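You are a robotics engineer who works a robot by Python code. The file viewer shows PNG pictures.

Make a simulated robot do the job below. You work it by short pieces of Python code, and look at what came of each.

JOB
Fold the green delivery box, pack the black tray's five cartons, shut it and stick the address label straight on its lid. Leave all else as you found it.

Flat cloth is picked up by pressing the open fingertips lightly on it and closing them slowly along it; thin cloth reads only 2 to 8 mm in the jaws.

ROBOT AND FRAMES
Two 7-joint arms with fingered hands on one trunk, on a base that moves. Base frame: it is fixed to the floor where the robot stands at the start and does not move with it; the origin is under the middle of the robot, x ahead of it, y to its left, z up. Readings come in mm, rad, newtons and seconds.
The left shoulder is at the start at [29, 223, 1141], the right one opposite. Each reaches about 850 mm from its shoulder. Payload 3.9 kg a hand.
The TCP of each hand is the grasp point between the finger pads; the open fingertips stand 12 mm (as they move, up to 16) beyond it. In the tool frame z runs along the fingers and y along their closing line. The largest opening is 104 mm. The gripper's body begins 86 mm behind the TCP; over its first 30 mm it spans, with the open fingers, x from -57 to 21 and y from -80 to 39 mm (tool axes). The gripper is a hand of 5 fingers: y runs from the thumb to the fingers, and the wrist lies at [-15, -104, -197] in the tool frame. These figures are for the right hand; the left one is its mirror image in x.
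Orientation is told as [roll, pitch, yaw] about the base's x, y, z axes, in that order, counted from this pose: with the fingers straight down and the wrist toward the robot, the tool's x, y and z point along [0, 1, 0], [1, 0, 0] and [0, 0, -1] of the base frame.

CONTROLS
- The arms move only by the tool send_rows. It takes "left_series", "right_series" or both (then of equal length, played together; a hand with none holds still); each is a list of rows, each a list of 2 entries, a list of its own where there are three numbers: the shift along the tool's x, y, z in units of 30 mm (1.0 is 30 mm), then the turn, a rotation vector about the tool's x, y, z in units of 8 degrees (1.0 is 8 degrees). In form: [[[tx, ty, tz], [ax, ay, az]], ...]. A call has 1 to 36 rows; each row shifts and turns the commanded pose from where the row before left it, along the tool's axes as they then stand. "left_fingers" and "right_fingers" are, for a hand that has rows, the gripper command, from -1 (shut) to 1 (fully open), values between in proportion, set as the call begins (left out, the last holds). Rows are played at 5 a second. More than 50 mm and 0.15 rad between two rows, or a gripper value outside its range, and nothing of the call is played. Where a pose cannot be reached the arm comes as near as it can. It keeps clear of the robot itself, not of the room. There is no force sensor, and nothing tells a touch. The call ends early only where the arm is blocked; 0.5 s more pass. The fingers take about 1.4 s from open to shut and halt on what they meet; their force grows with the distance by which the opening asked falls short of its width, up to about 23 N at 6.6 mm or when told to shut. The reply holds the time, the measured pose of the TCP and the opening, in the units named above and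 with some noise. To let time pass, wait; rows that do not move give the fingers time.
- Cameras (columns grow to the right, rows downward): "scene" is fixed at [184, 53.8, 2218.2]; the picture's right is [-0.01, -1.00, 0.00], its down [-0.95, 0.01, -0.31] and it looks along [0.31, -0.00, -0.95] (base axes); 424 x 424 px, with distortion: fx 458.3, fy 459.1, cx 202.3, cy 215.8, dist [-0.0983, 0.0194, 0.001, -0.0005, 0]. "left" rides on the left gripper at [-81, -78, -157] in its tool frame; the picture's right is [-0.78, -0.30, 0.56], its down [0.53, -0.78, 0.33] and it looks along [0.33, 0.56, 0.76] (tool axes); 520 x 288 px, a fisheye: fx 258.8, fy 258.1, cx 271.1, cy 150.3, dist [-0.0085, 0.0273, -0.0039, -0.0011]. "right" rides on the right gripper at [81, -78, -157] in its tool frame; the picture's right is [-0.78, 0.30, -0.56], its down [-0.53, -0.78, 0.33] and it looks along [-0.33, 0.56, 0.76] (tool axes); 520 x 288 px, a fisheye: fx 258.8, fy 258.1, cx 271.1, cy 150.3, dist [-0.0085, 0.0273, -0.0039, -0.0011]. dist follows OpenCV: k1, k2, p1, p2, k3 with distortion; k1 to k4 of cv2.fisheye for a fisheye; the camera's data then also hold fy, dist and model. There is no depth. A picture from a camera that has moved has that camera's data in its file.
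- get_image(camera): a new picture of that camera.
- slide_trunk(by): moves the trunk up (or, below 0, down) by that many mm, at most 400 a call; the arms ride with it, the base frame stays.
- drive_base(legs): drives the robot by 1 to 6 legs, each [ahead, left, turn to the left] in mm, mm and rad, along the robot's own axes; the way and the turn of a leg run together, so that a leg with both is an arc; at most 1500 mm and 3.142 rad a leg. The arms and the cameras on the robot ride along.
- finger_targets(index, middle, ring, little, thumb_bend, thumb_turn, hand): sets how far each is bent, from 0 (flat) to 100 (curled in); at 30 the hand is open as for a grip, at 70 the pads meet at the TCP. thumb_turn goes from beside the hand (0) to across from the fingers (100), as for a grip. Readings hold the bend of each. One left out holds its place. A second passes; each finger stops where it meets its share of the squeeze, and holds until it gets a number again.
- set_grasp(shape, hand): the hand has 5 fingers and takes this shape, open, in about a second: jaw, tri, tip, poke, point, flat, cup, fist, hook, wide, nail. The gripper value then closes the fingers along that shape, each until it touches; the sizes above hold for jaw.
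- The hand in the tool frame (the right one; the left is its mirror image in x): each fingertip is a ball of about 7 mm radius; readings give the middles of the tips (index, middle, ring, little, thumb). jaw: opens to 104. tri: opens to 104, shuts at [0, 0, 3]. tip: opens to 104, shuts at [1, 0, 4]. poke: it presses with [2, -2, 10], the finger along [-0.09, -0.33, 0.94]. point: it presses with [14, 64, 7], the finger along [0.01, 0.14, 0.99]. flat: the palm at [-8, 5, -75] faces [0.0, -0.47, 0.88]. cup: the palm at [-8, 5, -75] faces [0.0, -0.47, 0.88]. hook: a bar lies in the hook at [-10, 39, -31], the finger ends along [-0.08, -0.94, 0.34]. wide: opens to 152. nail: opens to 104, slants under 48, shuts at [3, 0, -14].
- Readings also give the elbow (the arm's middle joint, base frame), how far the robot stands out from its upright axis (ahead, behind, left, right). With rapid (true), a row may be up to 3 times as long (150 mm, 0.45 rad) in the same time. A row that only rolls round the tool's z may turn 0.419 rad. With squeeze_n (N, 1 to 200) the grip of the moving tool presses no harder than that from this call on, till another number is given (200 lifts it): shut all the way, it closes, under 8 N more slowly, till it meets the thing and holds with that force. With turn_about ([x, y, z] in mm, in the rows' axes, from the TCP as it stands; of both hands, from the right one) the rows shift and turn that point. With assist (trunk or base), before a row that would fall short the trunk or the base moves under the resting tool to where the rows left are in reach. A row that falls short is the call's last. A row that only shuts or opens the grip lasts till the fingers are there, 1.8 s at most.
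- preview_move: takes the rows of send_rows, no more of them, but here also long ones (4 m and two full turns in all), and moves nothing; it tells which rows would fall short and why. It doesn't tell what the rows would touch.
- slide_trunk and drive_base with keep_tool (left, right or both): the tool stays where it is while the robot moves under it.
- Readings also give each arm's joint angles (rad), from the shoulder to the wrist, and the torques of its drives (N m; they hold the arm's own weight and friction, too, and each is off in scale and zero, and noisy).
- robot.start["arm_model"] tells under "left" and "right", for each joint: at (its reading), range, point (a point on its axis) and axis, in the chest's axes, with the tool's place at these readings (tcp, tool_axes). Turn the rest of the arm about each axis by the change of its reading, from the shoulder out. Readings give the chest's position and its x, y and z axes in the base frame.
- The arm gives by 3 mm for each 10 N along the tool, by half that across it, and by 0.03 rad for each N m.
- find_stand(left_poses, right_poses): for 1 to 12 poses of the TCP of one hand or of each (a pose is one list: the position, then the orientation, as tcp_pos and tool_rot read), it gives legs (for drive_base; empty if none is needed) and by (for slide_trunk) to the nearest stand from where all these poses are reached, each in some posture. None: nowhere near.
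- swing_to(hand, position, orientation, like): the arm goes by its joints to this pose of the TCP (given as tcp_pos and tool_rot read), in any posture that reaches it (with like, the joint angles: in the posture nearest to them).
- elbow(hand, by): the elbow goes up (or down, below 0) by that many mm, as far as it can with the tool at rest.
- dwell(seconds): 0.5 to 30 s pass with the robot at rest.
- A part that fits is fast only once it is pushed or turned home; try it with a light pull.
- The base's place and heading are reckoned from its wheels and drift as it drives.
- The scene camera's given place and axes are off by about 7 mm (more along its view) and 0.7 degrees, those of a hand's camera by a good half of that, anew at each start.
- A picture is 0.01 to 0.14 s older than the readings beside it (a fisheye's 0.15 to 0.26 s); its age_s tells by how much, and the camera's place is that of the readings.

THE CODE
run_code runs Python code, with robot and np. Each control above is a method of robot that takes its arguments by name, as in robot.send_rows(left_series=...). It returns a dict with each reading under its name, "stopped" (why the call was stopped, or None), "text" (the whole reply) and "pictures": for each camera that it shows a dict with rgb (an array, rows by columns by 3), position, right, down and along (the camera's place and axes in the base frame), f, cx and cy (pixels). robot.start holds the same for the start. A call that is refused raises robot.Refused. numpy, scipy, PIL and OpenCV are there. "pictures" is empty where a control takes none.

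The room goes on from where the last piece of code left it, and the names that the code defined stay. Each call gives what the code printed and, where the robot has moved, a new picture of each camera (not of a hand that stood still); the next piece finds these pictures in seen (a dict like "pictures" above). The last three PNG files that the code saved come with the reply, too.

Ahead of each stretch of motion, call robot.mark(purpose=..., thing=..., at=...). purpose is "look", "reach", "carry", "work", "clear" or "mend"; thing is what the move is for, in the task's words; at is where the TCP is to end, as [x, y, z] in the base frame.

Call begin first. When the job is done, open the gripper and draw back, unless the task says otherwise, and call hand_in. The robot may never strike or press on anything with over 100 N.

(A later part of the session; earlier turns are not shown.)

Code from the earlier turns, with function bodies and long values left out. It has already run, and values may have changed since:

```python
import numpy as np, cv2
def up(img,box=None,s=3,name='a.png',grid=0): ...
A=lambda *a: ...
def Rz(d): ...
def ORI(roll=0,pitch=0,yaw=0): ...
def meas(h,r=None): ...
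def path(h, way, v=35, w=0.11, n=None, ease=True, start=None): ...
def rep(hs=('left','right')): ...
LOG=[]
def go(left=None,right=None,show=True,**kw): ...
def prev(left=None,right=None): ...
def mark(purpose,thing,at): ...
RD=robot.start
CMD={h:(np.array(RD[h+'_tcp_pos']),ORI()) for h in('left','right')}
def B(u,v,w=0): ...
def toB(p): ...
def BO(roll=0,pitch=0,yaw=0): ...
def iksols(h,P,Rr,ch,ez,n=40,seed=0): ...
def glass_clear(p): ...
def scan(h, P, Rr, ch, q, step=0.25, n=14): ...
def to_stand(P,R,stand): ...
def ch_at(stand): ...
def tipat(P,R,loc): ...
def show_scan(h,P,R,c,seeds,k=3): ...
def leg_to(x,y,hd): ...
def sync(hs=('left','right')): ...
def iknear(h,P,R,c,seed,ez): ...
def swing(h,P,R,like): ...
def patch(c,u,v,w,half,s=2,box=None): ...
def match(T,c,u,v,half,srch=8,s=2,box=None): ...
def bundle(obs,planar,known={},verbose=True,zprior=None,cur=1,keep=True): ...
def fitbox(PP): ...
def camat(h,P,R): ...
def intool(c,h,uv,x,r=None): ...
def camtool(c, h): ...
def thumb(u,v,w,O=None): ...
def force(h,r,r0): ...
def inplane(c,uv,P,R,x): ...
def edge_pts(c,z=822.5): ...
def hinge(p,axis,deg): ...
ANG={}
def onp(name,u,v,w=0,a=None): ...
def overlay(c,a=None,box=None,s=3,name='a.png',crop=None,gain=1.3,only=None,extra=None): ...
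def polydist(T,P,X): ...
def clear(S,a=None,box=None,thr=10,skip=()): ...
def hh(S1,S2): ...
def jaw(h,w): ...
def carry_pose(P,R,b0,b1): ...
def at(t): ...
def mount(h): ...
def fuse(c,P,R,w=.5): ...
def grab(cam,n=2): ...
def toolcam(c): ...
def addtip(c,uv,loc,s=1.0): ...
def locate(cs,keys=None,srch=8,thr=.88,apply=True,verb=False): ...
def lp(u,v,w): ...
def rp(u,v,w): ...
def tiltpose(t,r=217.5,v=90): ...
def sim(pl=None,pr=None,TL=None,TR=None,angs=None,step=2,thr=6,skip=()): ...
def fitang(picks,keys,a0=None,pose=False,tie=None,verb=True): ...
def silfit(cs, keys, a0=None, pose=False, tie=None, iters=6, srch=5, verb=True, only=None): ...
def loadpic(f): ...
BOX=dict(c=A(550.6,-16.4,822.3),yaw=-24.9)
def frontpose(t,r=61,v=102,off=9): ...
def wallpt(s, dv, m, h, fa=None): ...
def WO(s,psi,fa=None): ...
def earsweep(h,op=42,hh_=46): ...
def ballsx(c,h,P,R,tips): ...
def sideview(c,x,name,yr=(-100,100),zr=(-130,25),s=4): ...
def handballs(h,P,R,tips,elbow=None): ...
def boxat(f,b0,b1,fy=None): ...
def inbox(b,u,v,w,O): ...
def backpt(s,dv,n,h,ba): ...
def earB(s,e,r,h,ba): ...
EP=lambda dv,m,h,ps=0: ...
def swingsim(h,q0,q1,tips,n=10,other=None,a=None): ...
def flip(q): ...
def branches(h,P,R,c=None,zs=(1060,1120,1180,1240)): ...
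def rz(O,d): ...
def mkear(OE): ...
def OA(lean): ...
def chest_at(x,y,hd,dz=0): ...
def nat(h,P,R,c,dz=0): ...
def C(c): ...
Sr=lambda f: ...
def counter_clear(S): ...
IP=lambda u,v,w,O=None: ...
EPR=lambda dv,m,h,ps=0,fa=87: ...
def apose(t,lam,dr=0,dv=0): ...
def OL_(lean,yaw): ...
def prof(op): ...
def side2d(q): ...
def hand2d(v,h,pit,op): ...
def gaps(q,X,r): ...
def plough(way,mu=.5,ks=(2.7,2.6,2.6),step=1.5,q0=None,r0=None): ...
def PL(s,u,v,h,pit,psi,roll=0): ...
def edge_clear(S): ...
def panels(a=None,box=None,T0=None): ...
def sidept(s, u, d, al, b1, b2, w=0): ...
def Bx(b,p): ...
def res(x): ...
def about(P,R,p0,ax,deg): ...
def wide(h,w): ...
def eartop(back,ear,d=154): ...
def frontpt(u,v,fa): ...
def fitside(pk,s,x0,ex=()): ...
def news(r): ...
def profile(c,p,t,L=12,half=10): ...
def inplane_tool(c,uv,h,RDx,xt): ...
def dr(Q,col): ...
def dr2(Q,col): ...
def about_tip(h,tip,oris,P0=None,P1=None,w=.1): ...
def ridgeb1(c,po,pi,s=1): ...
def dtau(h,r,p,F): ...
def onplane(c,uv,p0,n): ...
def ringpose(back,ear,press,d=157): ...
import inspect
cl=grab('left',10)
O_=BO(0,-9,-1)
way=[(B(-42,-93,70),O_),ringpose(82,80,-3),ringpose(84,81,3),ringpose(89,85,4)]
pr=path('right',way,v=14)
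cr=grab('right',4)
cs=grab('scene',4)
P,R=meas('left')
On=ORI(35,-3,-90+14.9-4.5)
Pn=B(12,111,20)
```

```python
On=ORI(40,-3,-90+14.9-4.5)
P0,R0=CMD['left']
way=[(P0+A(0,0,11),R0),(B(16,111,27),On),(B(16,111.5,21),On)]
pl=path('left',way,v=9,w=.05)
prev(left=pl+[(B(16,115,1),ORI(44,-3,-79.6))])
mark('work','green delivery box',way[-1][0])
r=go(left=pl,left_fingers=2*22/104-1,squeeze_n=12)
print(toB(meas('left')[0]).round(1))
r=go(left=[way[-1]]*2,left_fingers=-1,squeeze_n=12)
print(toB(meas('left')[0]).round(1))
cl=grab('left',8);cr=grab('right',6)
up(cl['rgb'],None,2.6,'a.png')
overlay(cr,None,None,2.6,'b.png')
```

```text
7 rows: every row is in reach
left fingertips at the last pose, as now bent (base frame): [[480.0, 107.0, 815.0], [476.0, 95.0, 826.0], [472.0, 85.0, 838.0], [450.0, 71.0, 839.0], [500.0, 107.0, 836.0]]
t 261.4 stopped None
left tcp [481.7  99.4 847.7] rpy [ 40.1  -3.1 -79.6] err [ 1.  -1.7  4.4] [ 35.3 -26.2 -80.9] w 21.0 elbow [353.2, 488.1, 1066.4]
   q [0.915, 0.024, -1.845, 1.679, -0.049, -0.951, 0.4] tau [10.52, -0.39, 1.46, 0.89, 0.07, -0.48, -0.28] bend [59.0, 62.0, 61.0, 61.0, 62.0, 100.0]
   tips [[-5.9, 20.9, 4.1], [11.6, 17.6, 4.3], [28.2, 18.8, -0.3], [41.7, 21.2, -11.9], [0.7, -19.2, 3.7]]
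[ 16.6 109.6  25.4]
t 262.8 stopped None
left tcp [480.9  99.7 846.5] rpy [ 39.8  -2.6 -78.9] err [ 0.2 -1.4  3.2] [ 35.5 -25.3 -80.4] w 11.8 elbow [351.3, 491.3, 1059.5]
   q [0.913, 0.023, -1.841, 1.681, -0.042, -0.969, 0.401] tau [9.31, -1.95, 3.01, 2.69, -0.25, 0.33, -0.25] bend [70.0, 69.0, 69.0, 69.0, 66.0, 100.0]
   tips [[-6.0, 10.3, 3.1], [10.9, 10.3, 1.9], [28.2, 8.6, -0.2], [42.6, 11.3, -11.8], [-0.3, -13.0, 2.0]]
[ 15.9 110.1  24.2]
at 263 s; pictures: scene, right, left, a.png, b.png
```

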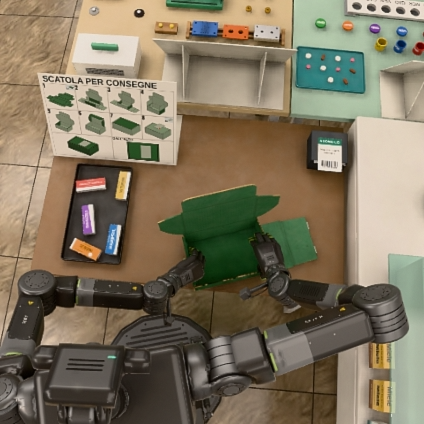

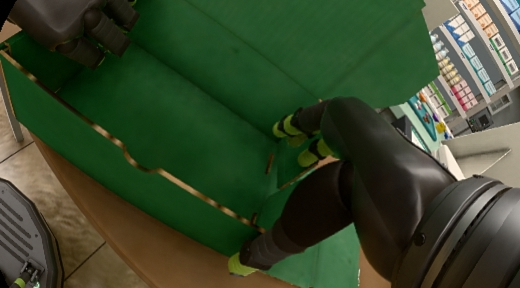

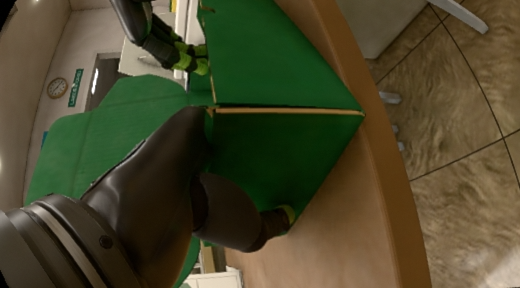

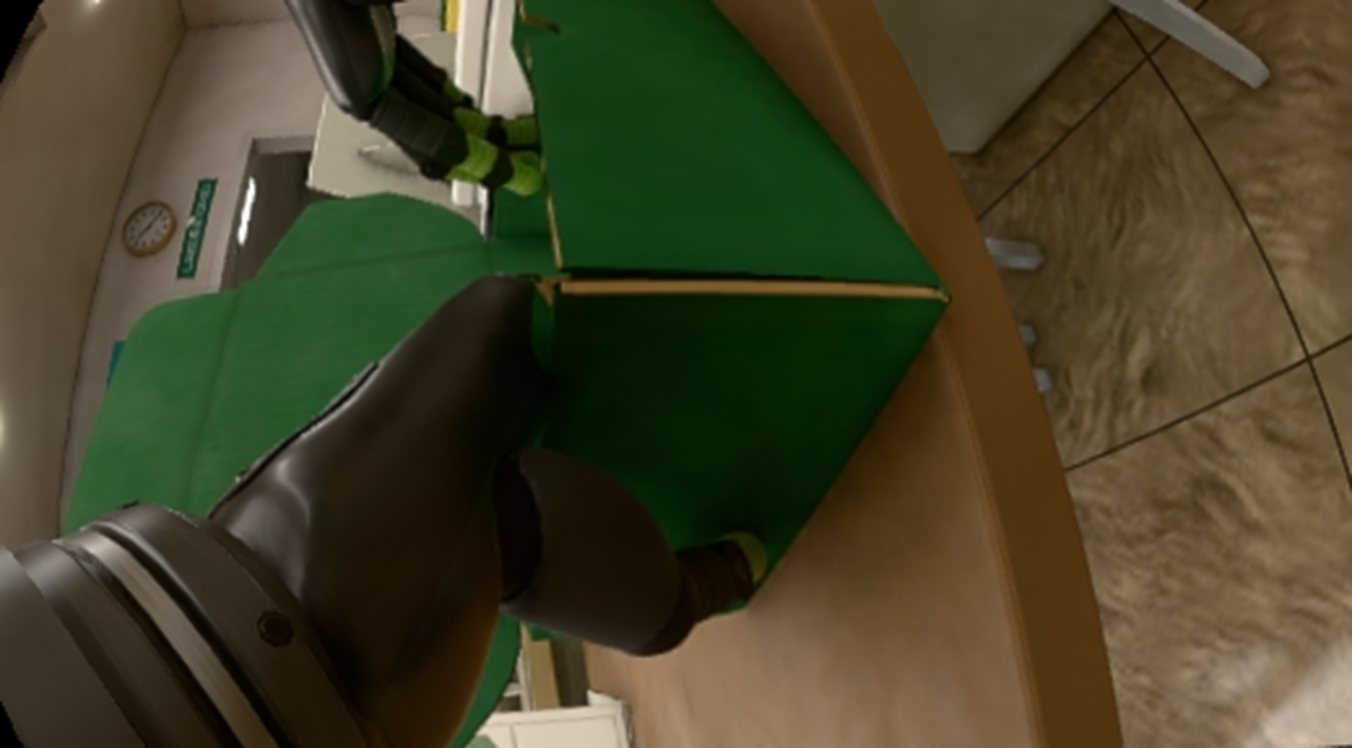

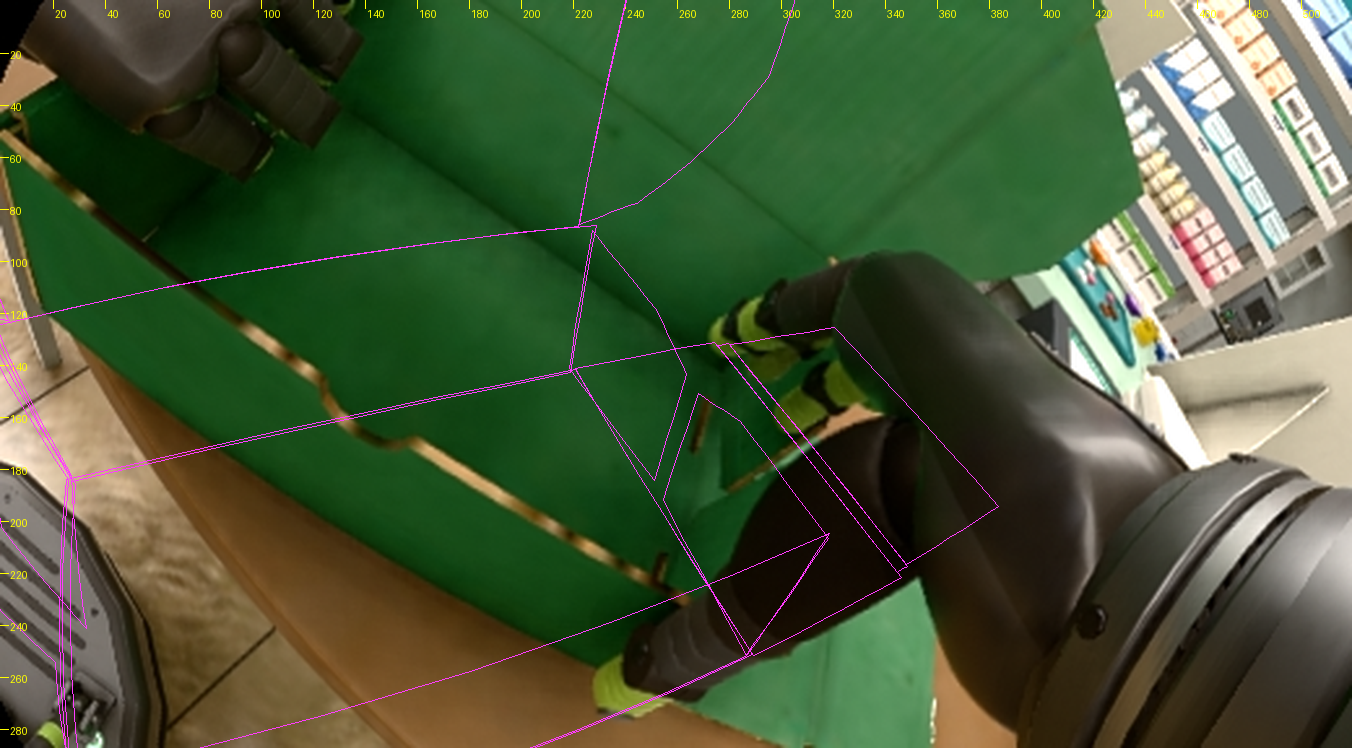

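```python
import types
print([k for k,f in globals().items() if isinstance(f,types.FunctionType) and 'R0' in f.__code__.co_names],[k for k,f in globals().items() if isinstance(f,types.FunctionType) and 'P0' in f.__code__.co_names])
R0=np.array([[0,1,0],[1,0,0],[0,0,-1.]])
print(np.allclose(ORI(40,-3,-79.6),On))
rep()
cl=grab('left',8);cr=grab('right',6);cs=grab('scene',4)
overlay(cl,None,None,2.6,'a.png')
overlay(cr,None,None,2.6,'b.png')
overlay(cs,None,None,5,'c.png',(140,170,330,310))
```

```text
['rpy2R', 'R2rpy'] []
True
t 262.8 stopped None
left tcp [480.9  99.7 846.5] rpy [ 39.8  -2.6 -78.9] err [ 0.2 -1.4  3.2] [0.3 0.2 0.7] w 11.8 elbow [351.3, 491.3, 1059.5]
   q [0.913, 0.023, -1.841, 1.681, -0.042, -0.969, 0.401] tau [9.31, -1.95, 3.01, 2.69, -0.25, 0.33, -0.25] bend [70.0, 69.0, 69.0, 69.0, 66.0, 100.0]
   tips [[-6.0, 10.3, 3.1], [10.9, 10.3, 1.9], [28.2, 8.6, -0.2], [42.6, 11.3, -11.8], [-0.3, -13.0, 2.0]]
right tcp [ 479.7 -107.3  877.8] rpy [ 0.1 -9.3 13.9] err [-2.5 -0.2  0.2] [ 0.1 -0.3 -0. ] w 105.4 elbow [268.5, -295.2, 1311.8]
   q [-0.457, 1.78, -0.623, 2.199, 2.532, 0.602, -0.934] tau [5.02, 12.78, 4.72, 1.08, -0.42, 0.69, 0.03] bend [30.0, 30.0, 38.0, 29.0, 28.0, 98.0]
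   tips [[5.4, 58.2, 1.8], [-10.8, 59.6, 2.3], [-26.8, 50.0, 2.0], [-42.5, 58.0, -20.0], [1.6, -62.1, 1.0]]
at 263 s; pictures: a.png, b.png, c.png
```

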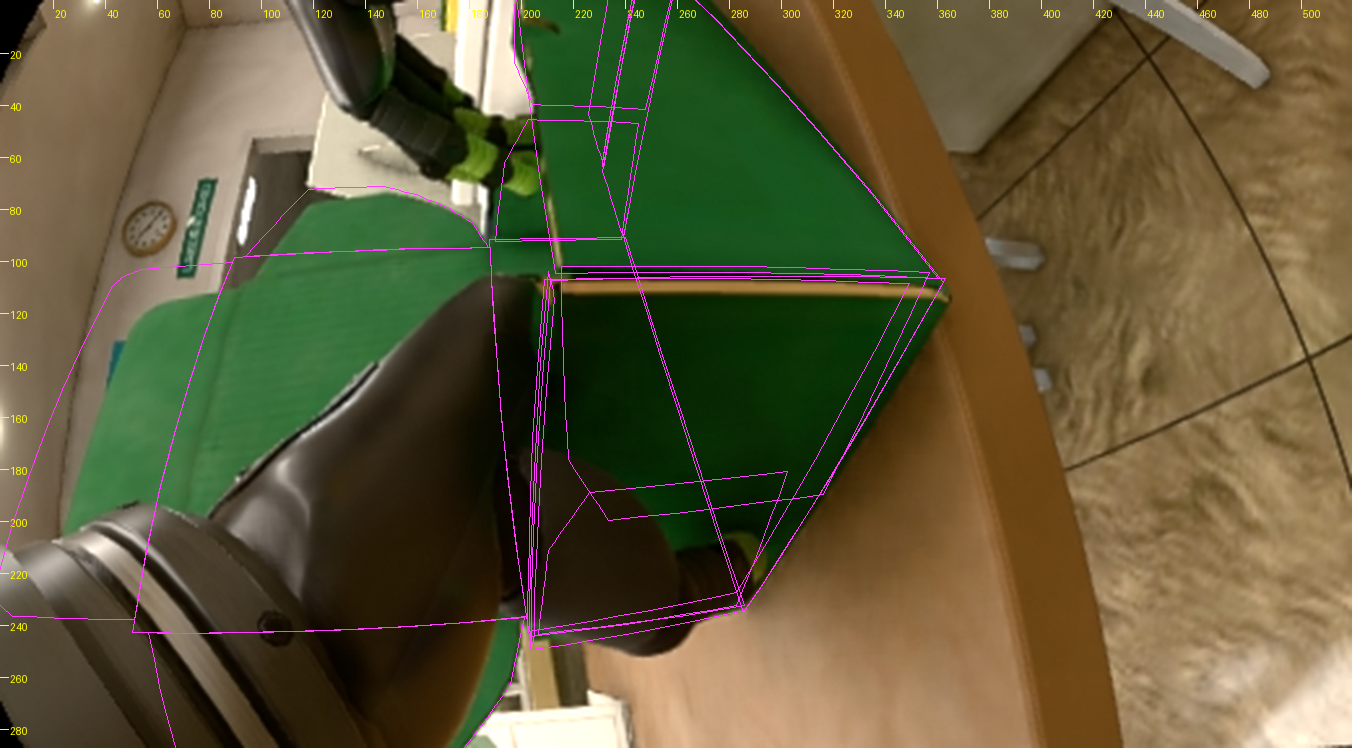

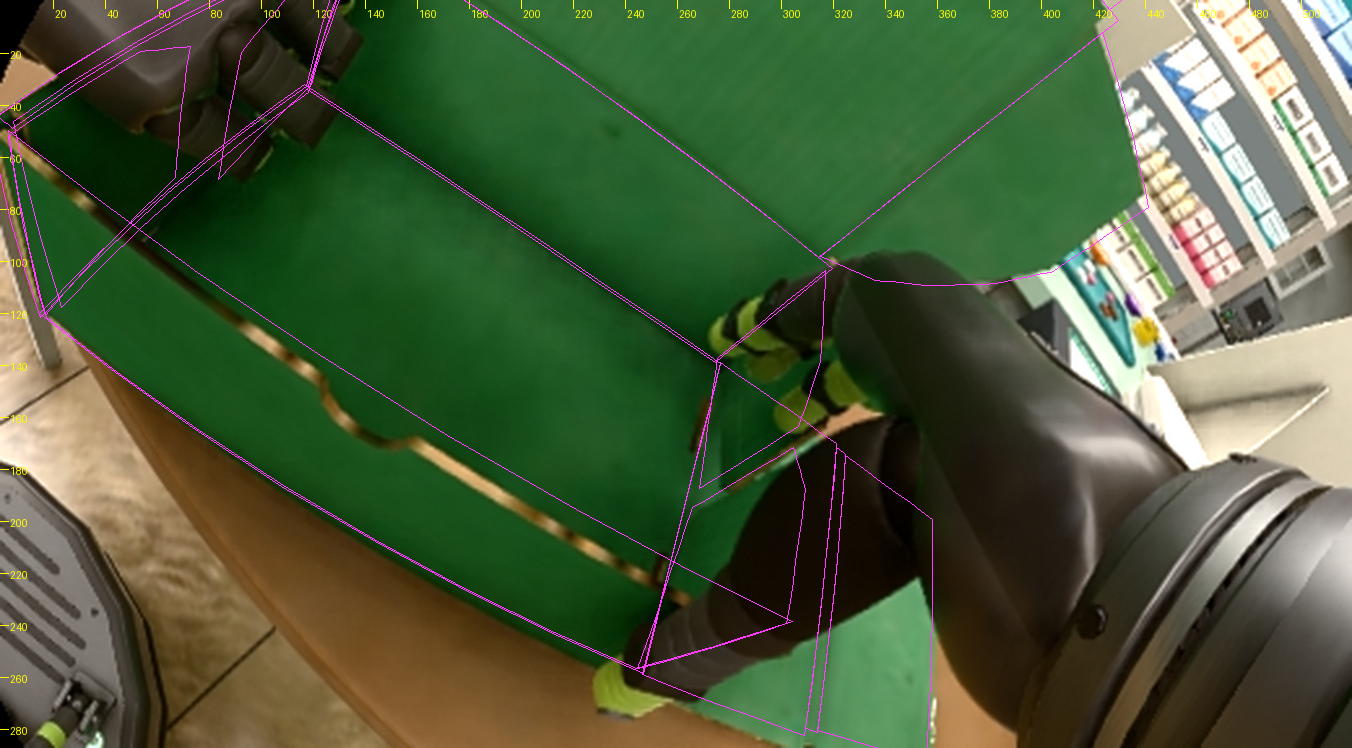

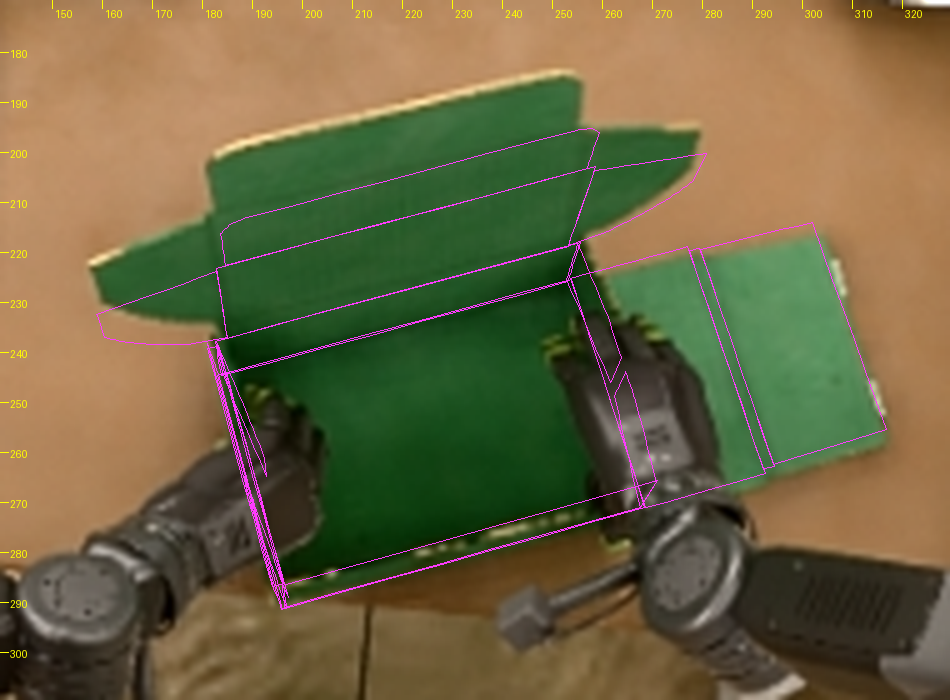

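```python
pn=panels();print(type(pn),list(pn.keys()) if hasattr(pn,'keys') else [p[0] for p in pn])
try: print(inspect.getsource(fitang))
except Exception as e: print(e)
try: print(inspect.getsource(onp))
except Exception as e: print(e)
for k in pn: print(k,np.array(pn[k][1] if isinstance(pn[k],tuple) else pn[k]).round(0).tolist() if k in('tuck','flapR','innR','inR','earBR','earFR') else '')
up(cr['rgb'],(220,80,370,290),5,'a.png',10)
up(cs['rgb'],(150,175,325,300),7,'b.png',10)
```

```text
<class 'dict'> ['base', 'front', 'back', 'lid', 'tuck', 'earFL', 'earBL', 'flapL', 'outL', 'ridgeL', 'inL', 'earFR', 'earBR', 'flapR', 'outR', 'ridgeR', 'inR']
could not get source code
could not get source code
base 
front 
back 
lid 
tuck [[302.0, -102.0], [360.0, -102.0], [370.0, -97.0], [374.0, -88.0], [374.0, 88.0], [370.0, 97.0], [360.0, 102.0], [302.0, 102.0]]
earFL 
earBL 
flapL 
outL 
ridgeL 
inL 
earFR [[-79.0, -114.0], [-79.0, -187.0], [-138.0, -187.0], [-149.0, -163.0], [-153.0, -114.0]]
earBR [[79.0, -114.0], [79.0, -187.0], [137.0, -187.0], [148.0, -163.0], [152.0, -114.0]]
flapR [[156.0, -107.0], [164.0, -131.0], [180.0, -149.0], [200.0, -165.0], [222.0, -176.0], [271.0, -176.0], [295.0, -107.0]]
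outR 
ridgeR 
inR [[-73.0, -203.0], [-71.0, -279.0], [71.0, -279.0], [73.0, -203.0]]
at 263 s; pictures: a.png, b.png
```

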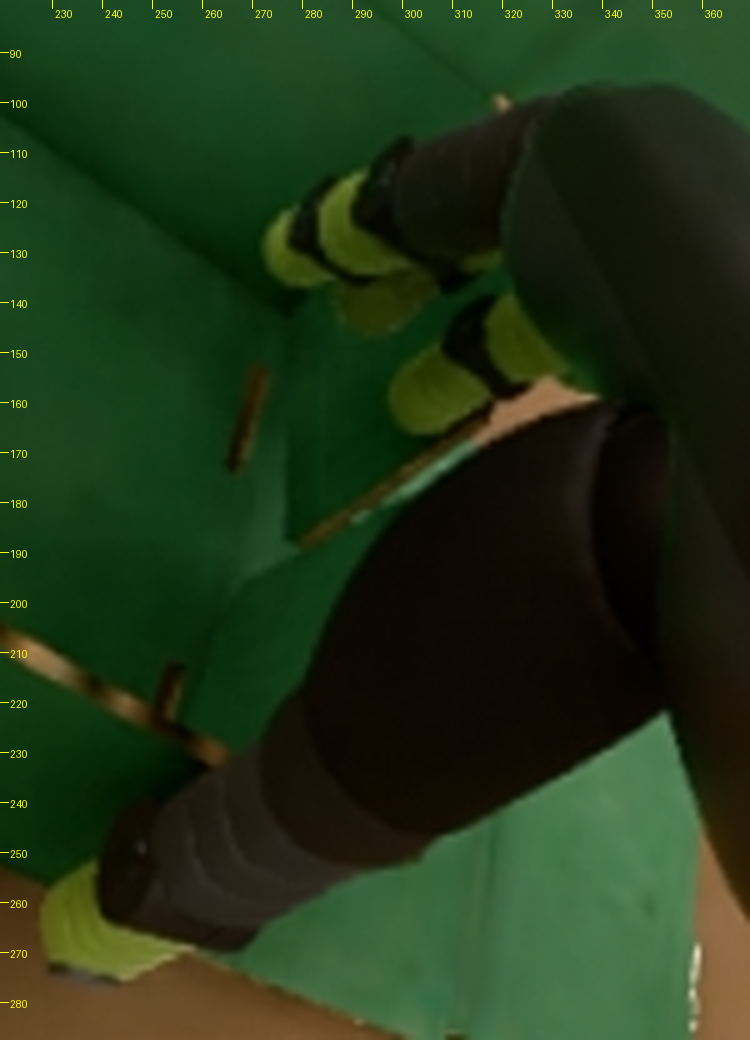

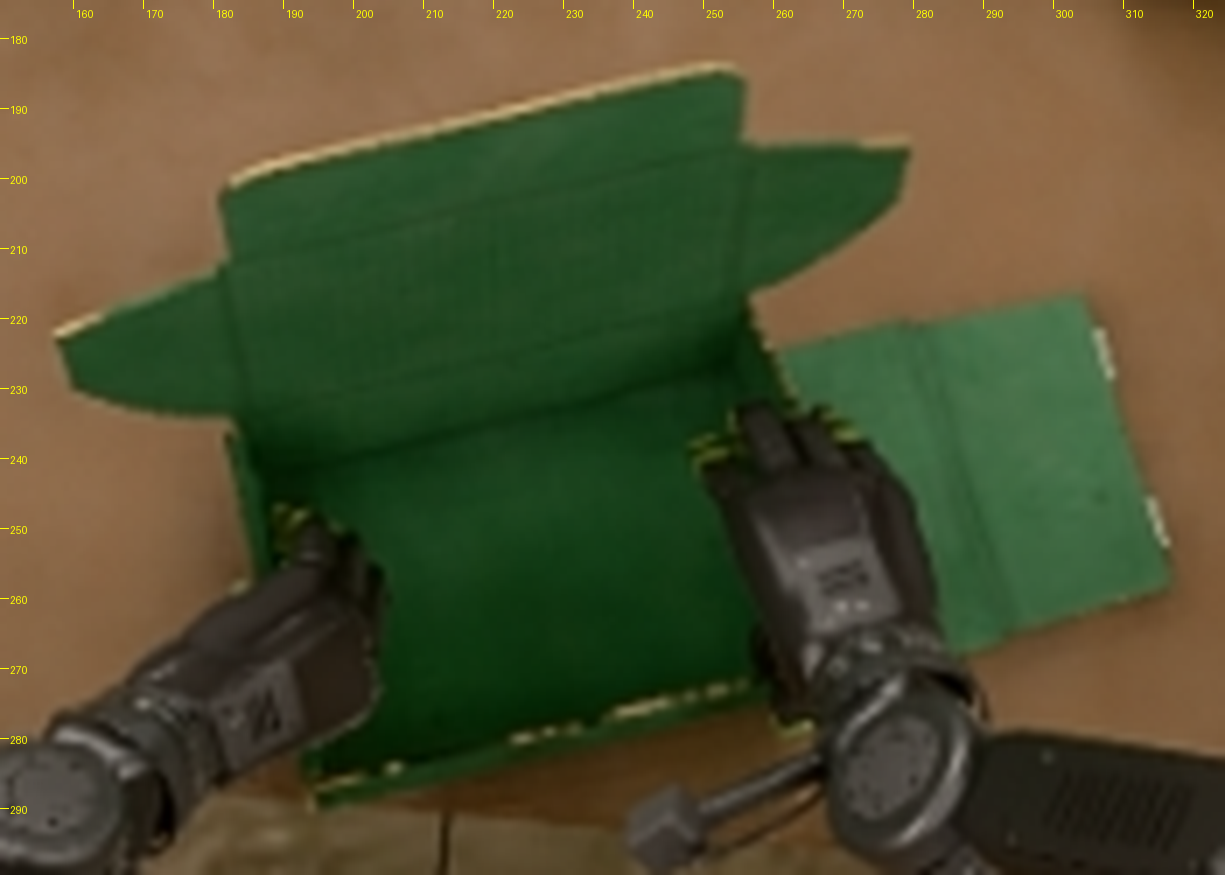

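```python
picks=[(cl,(364.5,114.5),'base',-76.5,117),(cl,(286,235),'base',76.5,117),
(cs,(304.3,216.6),'inR',71,-279),(cs,(316.6,258),'inR',-71,-279),(cr,(272,153),'base',56,-111.7),(cr,(266,174),'base',24,-111.7),
(cs,(157.5,222),'flapL',271,176),(cs,(279.7,195),'flapR',271,-176),(cs,(255.8,195),'lid',302,-104),(cs,(181,212.5),'lid',302,104),
(cr,(279.5,188.5),'earBR',79,-187),(cr,(320,100),'back',155,-111),(cl,(215.3,102),'front',-154,114.5),(cr,(2,51),'front',-154,114.5),(cr,(125,151),'front',-154,13)]
res=fitang(picks[:-1],['back','lid','front','earBR'],pose=True)
print(res)
```

```text
{'back': 80.8, 'lid': 2.8, 'front': 87.9, 'earBR': 80.2} [-1.1 -0.8 -1.6] res [-2.8 -1.4 -1.9 -1.7 -0.7 -0.3  0.7  0.1 -1.  -0.3 -1.2 -0.3  0.2  0.6
  0.  -1.   0.3 -0.1  1.4 -0.2 -0.2  0.5 -0.9 -0.7 -1.5  1.2 -2.7 -0.8]
({'back': np.float64(80.79497668990984), 'lid': np.float64(2.7693748051671294), 'front': np.float64(87.86420718432308), 'earFL': 86.0, 'earBL': 97.6, 'earBR': np.float64(80.17995855606573), 'earFR': 84.93738861764315, 'flapL': -1.0, 'outL': 87.61626429915323, 'rollL': 180.0}, {'c': array([493.04237643, -11.8165604 , 822.3       ]), 'yaw': np.float64(13.287374194914948)})
at 263 s; pictures: none, as the robot has not moved
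```

```python
a,bx=res;BOX.update(c=bx['c'].copy(),yaw=float(bx['yaw']));ANG.update({k:float(v) for k,v in a.items()})
O_=BO(0,-9,-1)
Pm,Rm=meas('right');print(toB(Pm).round(1),[toB(Pm+Rm@np.array(t)).round(1) for t in RD['right_fingertips']])
def rp(back,ear,press,d=151,out=0.):
    P,R=ringpose(back,ear,press,d);return (P+Rz(BOX['yaw'])@A(0,-out,0),R)
w1=toB(Pm)+A(0,2,19)
way=[(B(*w1),O_),rp(81,80,-5),rp(82,80,2),rp(89.5,82,5)]
for P,R in way: print(toB(P).round(1),toB(P+R@wide('right',132)[2]).round(1))
pr=path('right',way,v=14);print(len(pr))
mark('mend','green delivery box',way[-1][0])
r=go(right=pr,right_fingers=2*132/152-1,squeeze_n=20)
cr=grab('right',4);cs=grab('scene',4)
overlay(cr,dict(back=89,lid=1,earBR=82),None,2.6,'a.png')
overlay(cs,dict(back=89,lid=1,earBR=82),None,5,'b.png',(140,170,330,310))
```

```text
[-34.9 -89.9  55.5] [array([ 22.7, -83.9,  63.2]), array([  24.4, -100.1,   62.9]), array([  15. , -116.2,   61.6]), array([  19.5, -131.8,   84.6]), array([-96.1, -88.9,  44.4])]
[-34.9 -87.9  74.5] [  36.7 -117.1   94.5]
[-19.1 -92.7  68.8] [  52.5 -121.9   88.8]
[-20.4 -92.7  61.4] [  51.2 -121.9   81.4]
[-30.5 -91.4  54.4] [  41.2 -120.7   74.4]
5
t 264.5 stopped None
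right tcp [ 484.7 -106.4  879. ] rpy [-0.3 -9.3 12.3] err [0.3 1.4 2.3] [-0.2 -0.3 -0. ] w 132.0 elbow [272.0, -294.8, 1308.3]
   q [-0.489, 1.777, -0.579, 2.206, 2.59, 0.628, -0.965] tau [3.76, 11.02, 3.17, 1.18, -0.15, 0.07, 0.1] bend [22.0, 22.0, 18.0, 16.0, 0.0, 100.0]
   tips [[5.8, 70.6, -6.1], [-11.5, 72.4, -5.1], [-27.2, 77.2, -11.5], [-42.7, 67.1, -27.2], [0.5, -73.7, -6.9]]
at 265 s; pictures: scene, right, a.png, b.png
```

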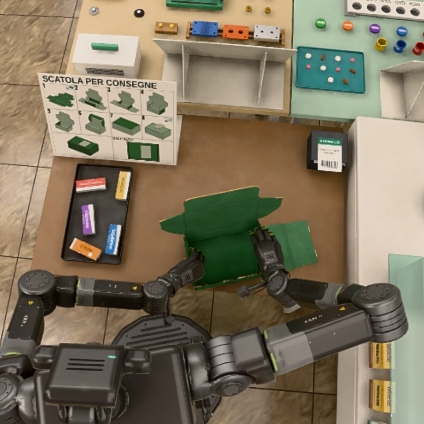

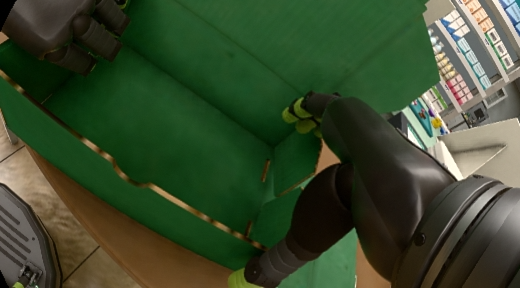

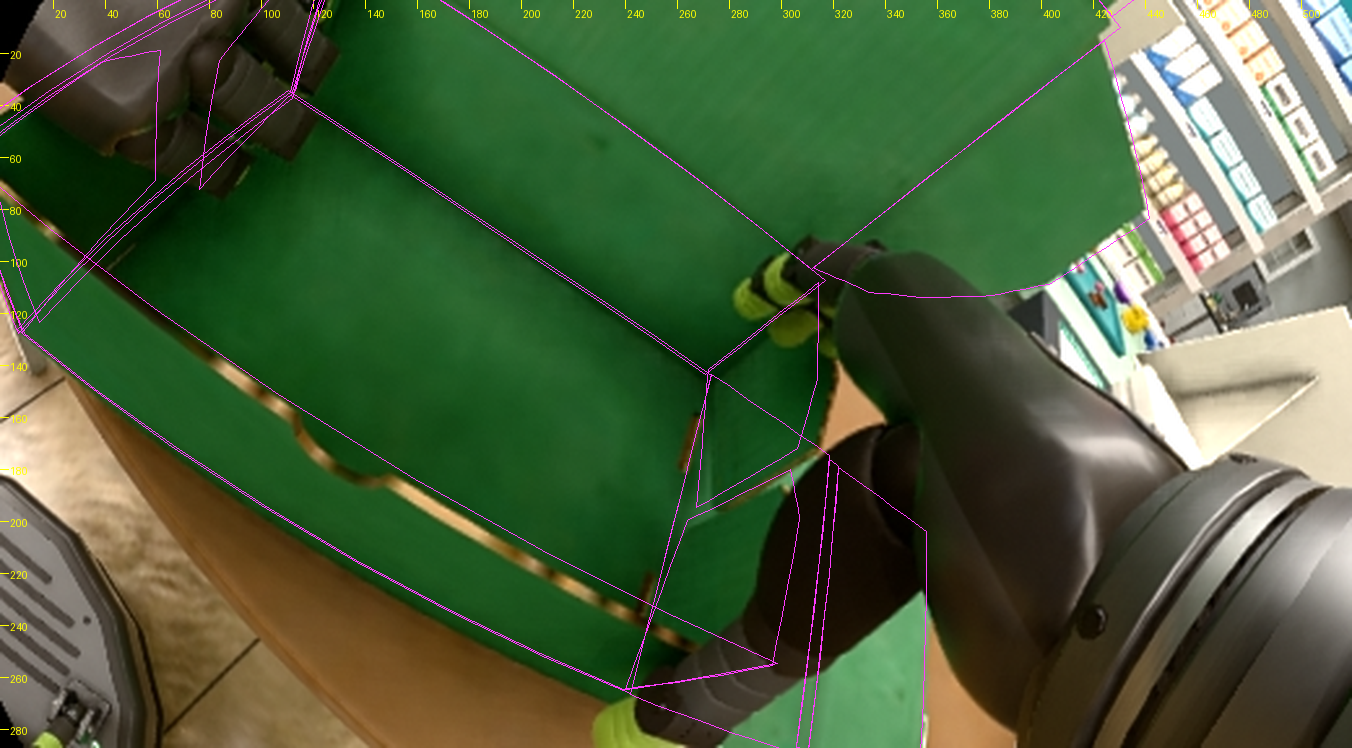

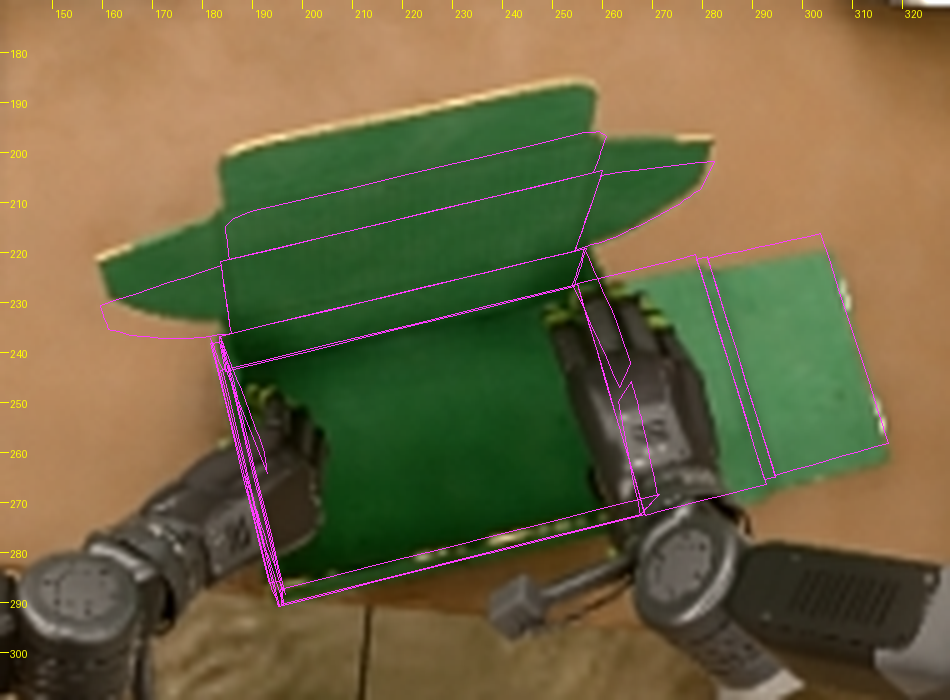

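```python
Pc,Rc=CMD['right']
tgt=(Pc+Rz(BOX['yaw'])@A(-4,0,0),Rc)
r=go(right=[tgt]*3,right_fingers=2*106/152-1,squeeze_n=20)
cr=grab('right',4);cs=grab('scene',4);cl=grab('left',6)
overlay(cr,dict(back=89,lid=1,earBR=82),None,2.6,'a.png')
overlay(cs,dict(back=89,lid=1,earBR=82),None,5,'b.png',(140,170,330,310))
overlay(cl,dict(back=89,lid=1,earBR=82),None,2.6,'c.png')
```

```text
t 265.7 stopped None
right tcp [ 482.2 -107.6  882.7] rpy [ -0.7 -10.3  12.4] err [1.7 1.1 6. ] [-0.4 -1.4  0. ] w 119.7 elbow [269.1, -291.3, 1310.6]
   q [-0.476, 1.782, -0.609, 2.217, 2.546, 0.653, -0.937] tau [2.69, 9.91, 1.46, 1.33, 0.33, -0.63, 0.26] bend [30.0, 27.0, 21.0, 28.0, 16.0, 98.0]
   tips [[6.2, 62.8, -0.8], [-11.3, 64.9, -1.6], [-28.2, 72.4, -5.7], [-43.6, 58.9, -20.9], [-1.1, -63.1, -1.5]]
at 266 s; pictures: scene, right, a.png, b.png, c.png
```

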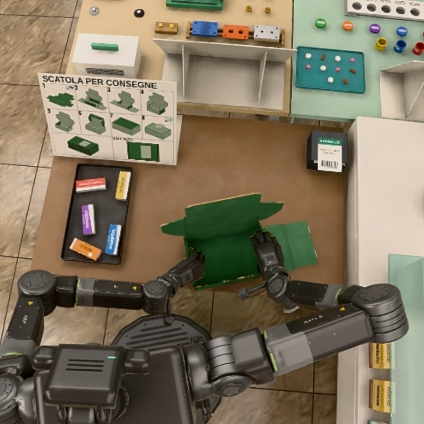

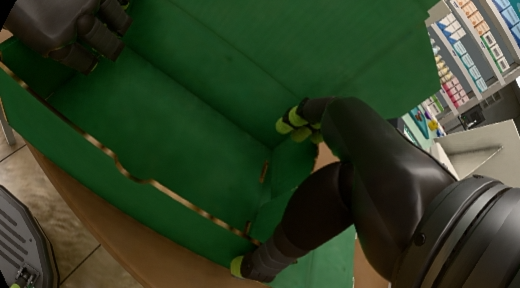

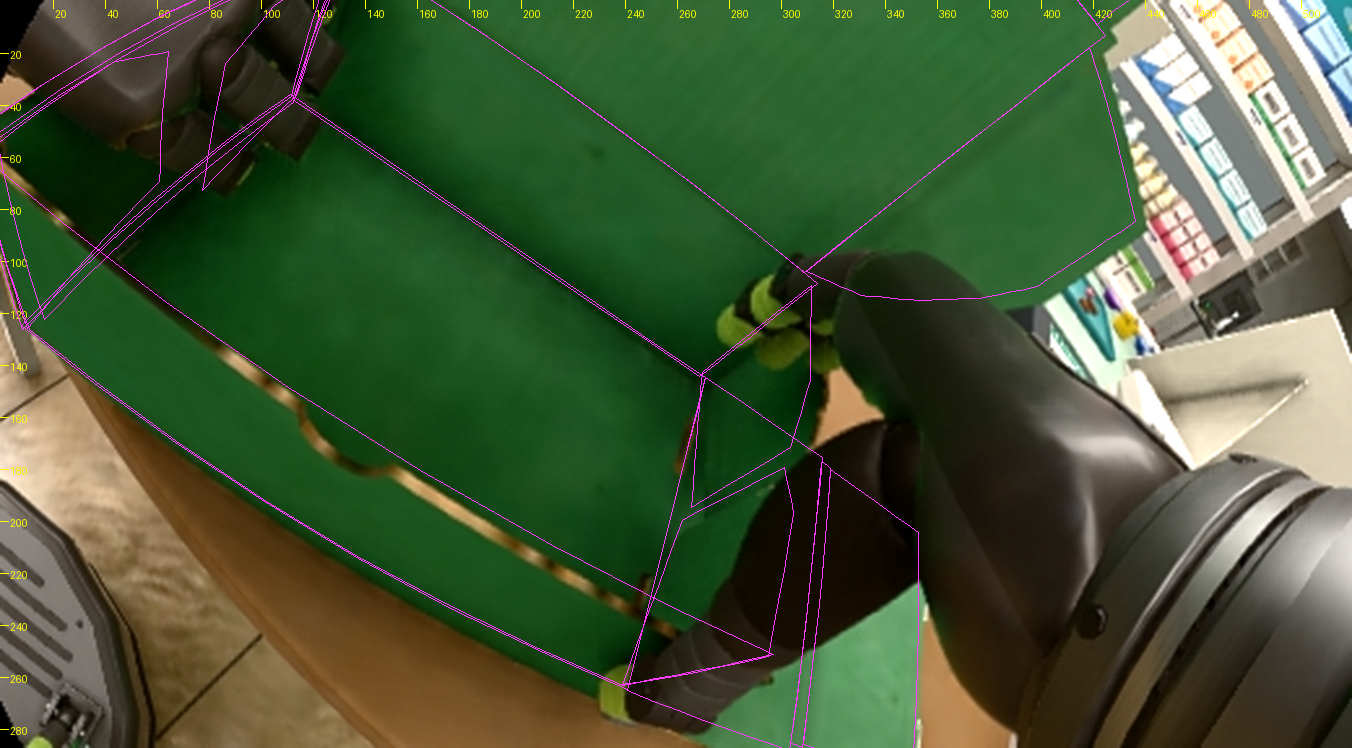

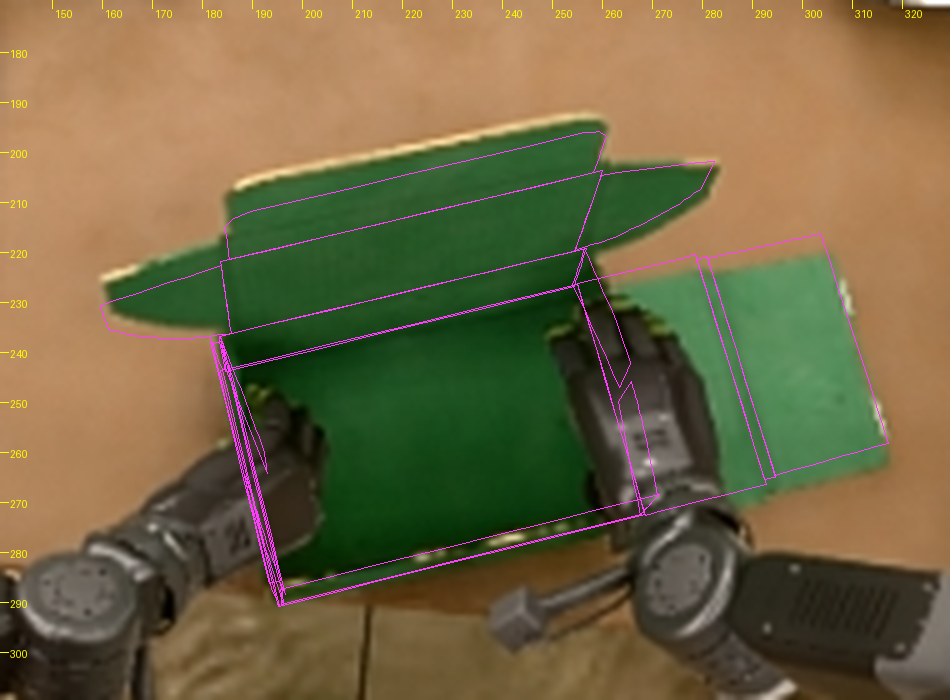

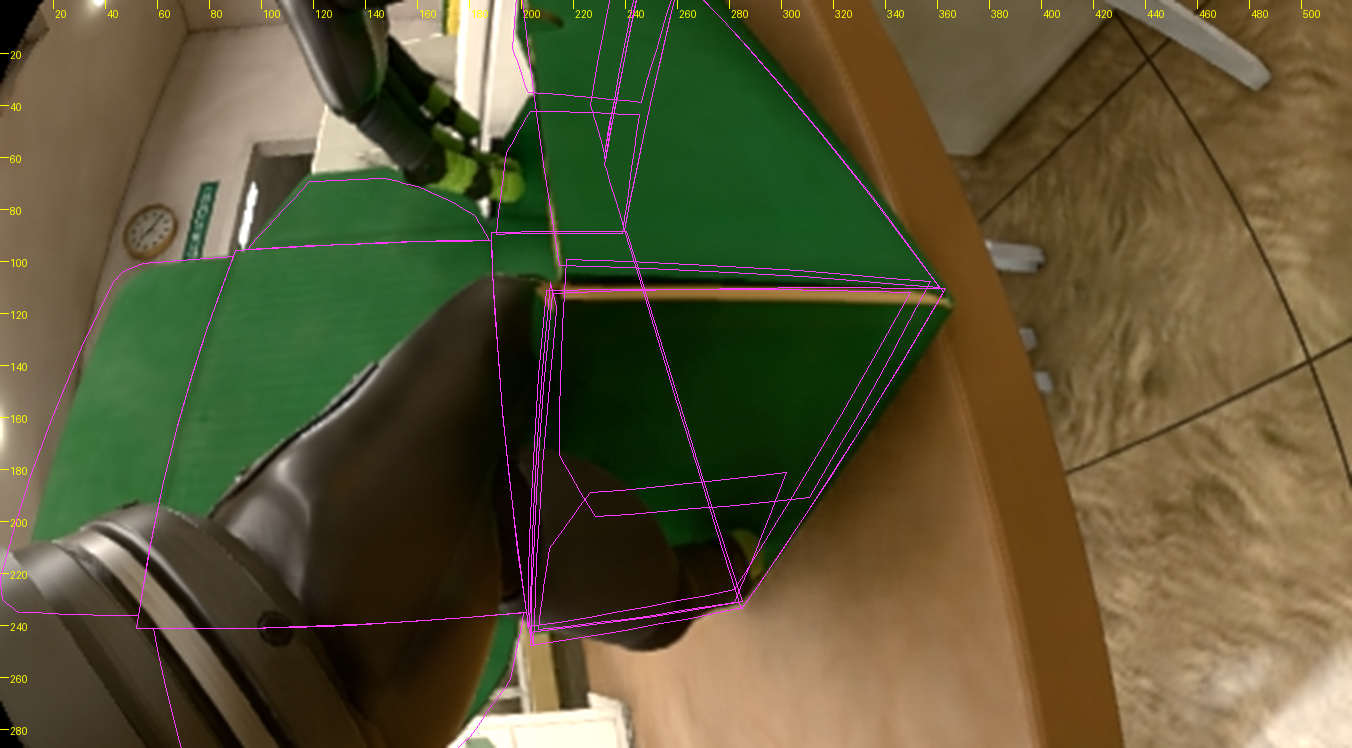

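```python
T0=grab('right',10)
r=go(left=[CMD['left']]*3,left_fingers=-1,squeeze_n=5)
rep(('right',))
cr=grab('right',10);cs=grab('scene',4);cl=grab('left',8)
import cv2
def side(ims,box,s,name,gain=2.5):
    from PIL import Image
    x0,y0,x1,y1=box
    o=[cv2.resize(np.clip((np.asarray(i['rgb'],float)[y0:y1,x0:x1]/255*gain),0,1).astype(np.float32)**.8,None,fx=s,fy=s,interpolation=cv2.INTER_CUBIC) for i in ims]
    Image.fromarray((np.clip(np.hstack(o),0,1)*255).astype(np.uint8)).save(name)
side([T0,cr],(10,50,100,120),8,'a.png',3.5)
overlay(cs,dict(back=89,lid=1,earBR=82),None,5,'b.png',(140,170,330,310))
overlay(cl,dict(back=89,lid=1,earBR=82),None,2.6,'c.png')
```

```text
t 266.8 stopped None
left tcp [480.9  99.3 846.7] rpy [ 39.9  -3.  -79.2] err [ 0.2 -1.8  3.4] [-0.   0.1  0.4] w 11.5 elbow [350.5, 487.8, 1062.5]
   q [0.913, 0.023, -1.841, 1.677, -0.044, -0.956, 0.401] tau [9.66, -2.64, 2.17, 2.45, 0.09, -0.14, -0.22] bend [69.0, 68.0, 68.0, 69.0, 66.0, 100.0]
   tips [[-6.6, 10.7, 2.7], [12.3, 10.9, 3.0], [27.5, 9.6, 0.0], [43.2, 10.5, -11.6], [-0.9, -13.4, 3.1]]
t 266.8 stopped None
right tcp [ 481.  -107.1  882.6] rpy [ -0.9 -10.5  12.4] err [0.5 1.6 5.9] [-0.5 -1.6  0. ] w 112.0 elbow [269.1, -291.3, 1310.6]
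   q [-0.475, 1.782, -0.613, 2.218, 2.541, 0.658, -0.935] tau [2.59, 10.73, 1.92, 0.95, 0.43, -0.74, 0.28] bend [32.0, 29.0, 23.0, 31.0, 38.0, 98.0]
   tips [[5.9, 58.5, 2.0], [-10.0, 61.2, 1.5], [-27.7, 70.2, -3.7], [-43.2, 57.1, -19.3], [-1.1, -59.7, 1.2]]
at 267 s; pictures: scene, right, a.png, b.png, c.png
```

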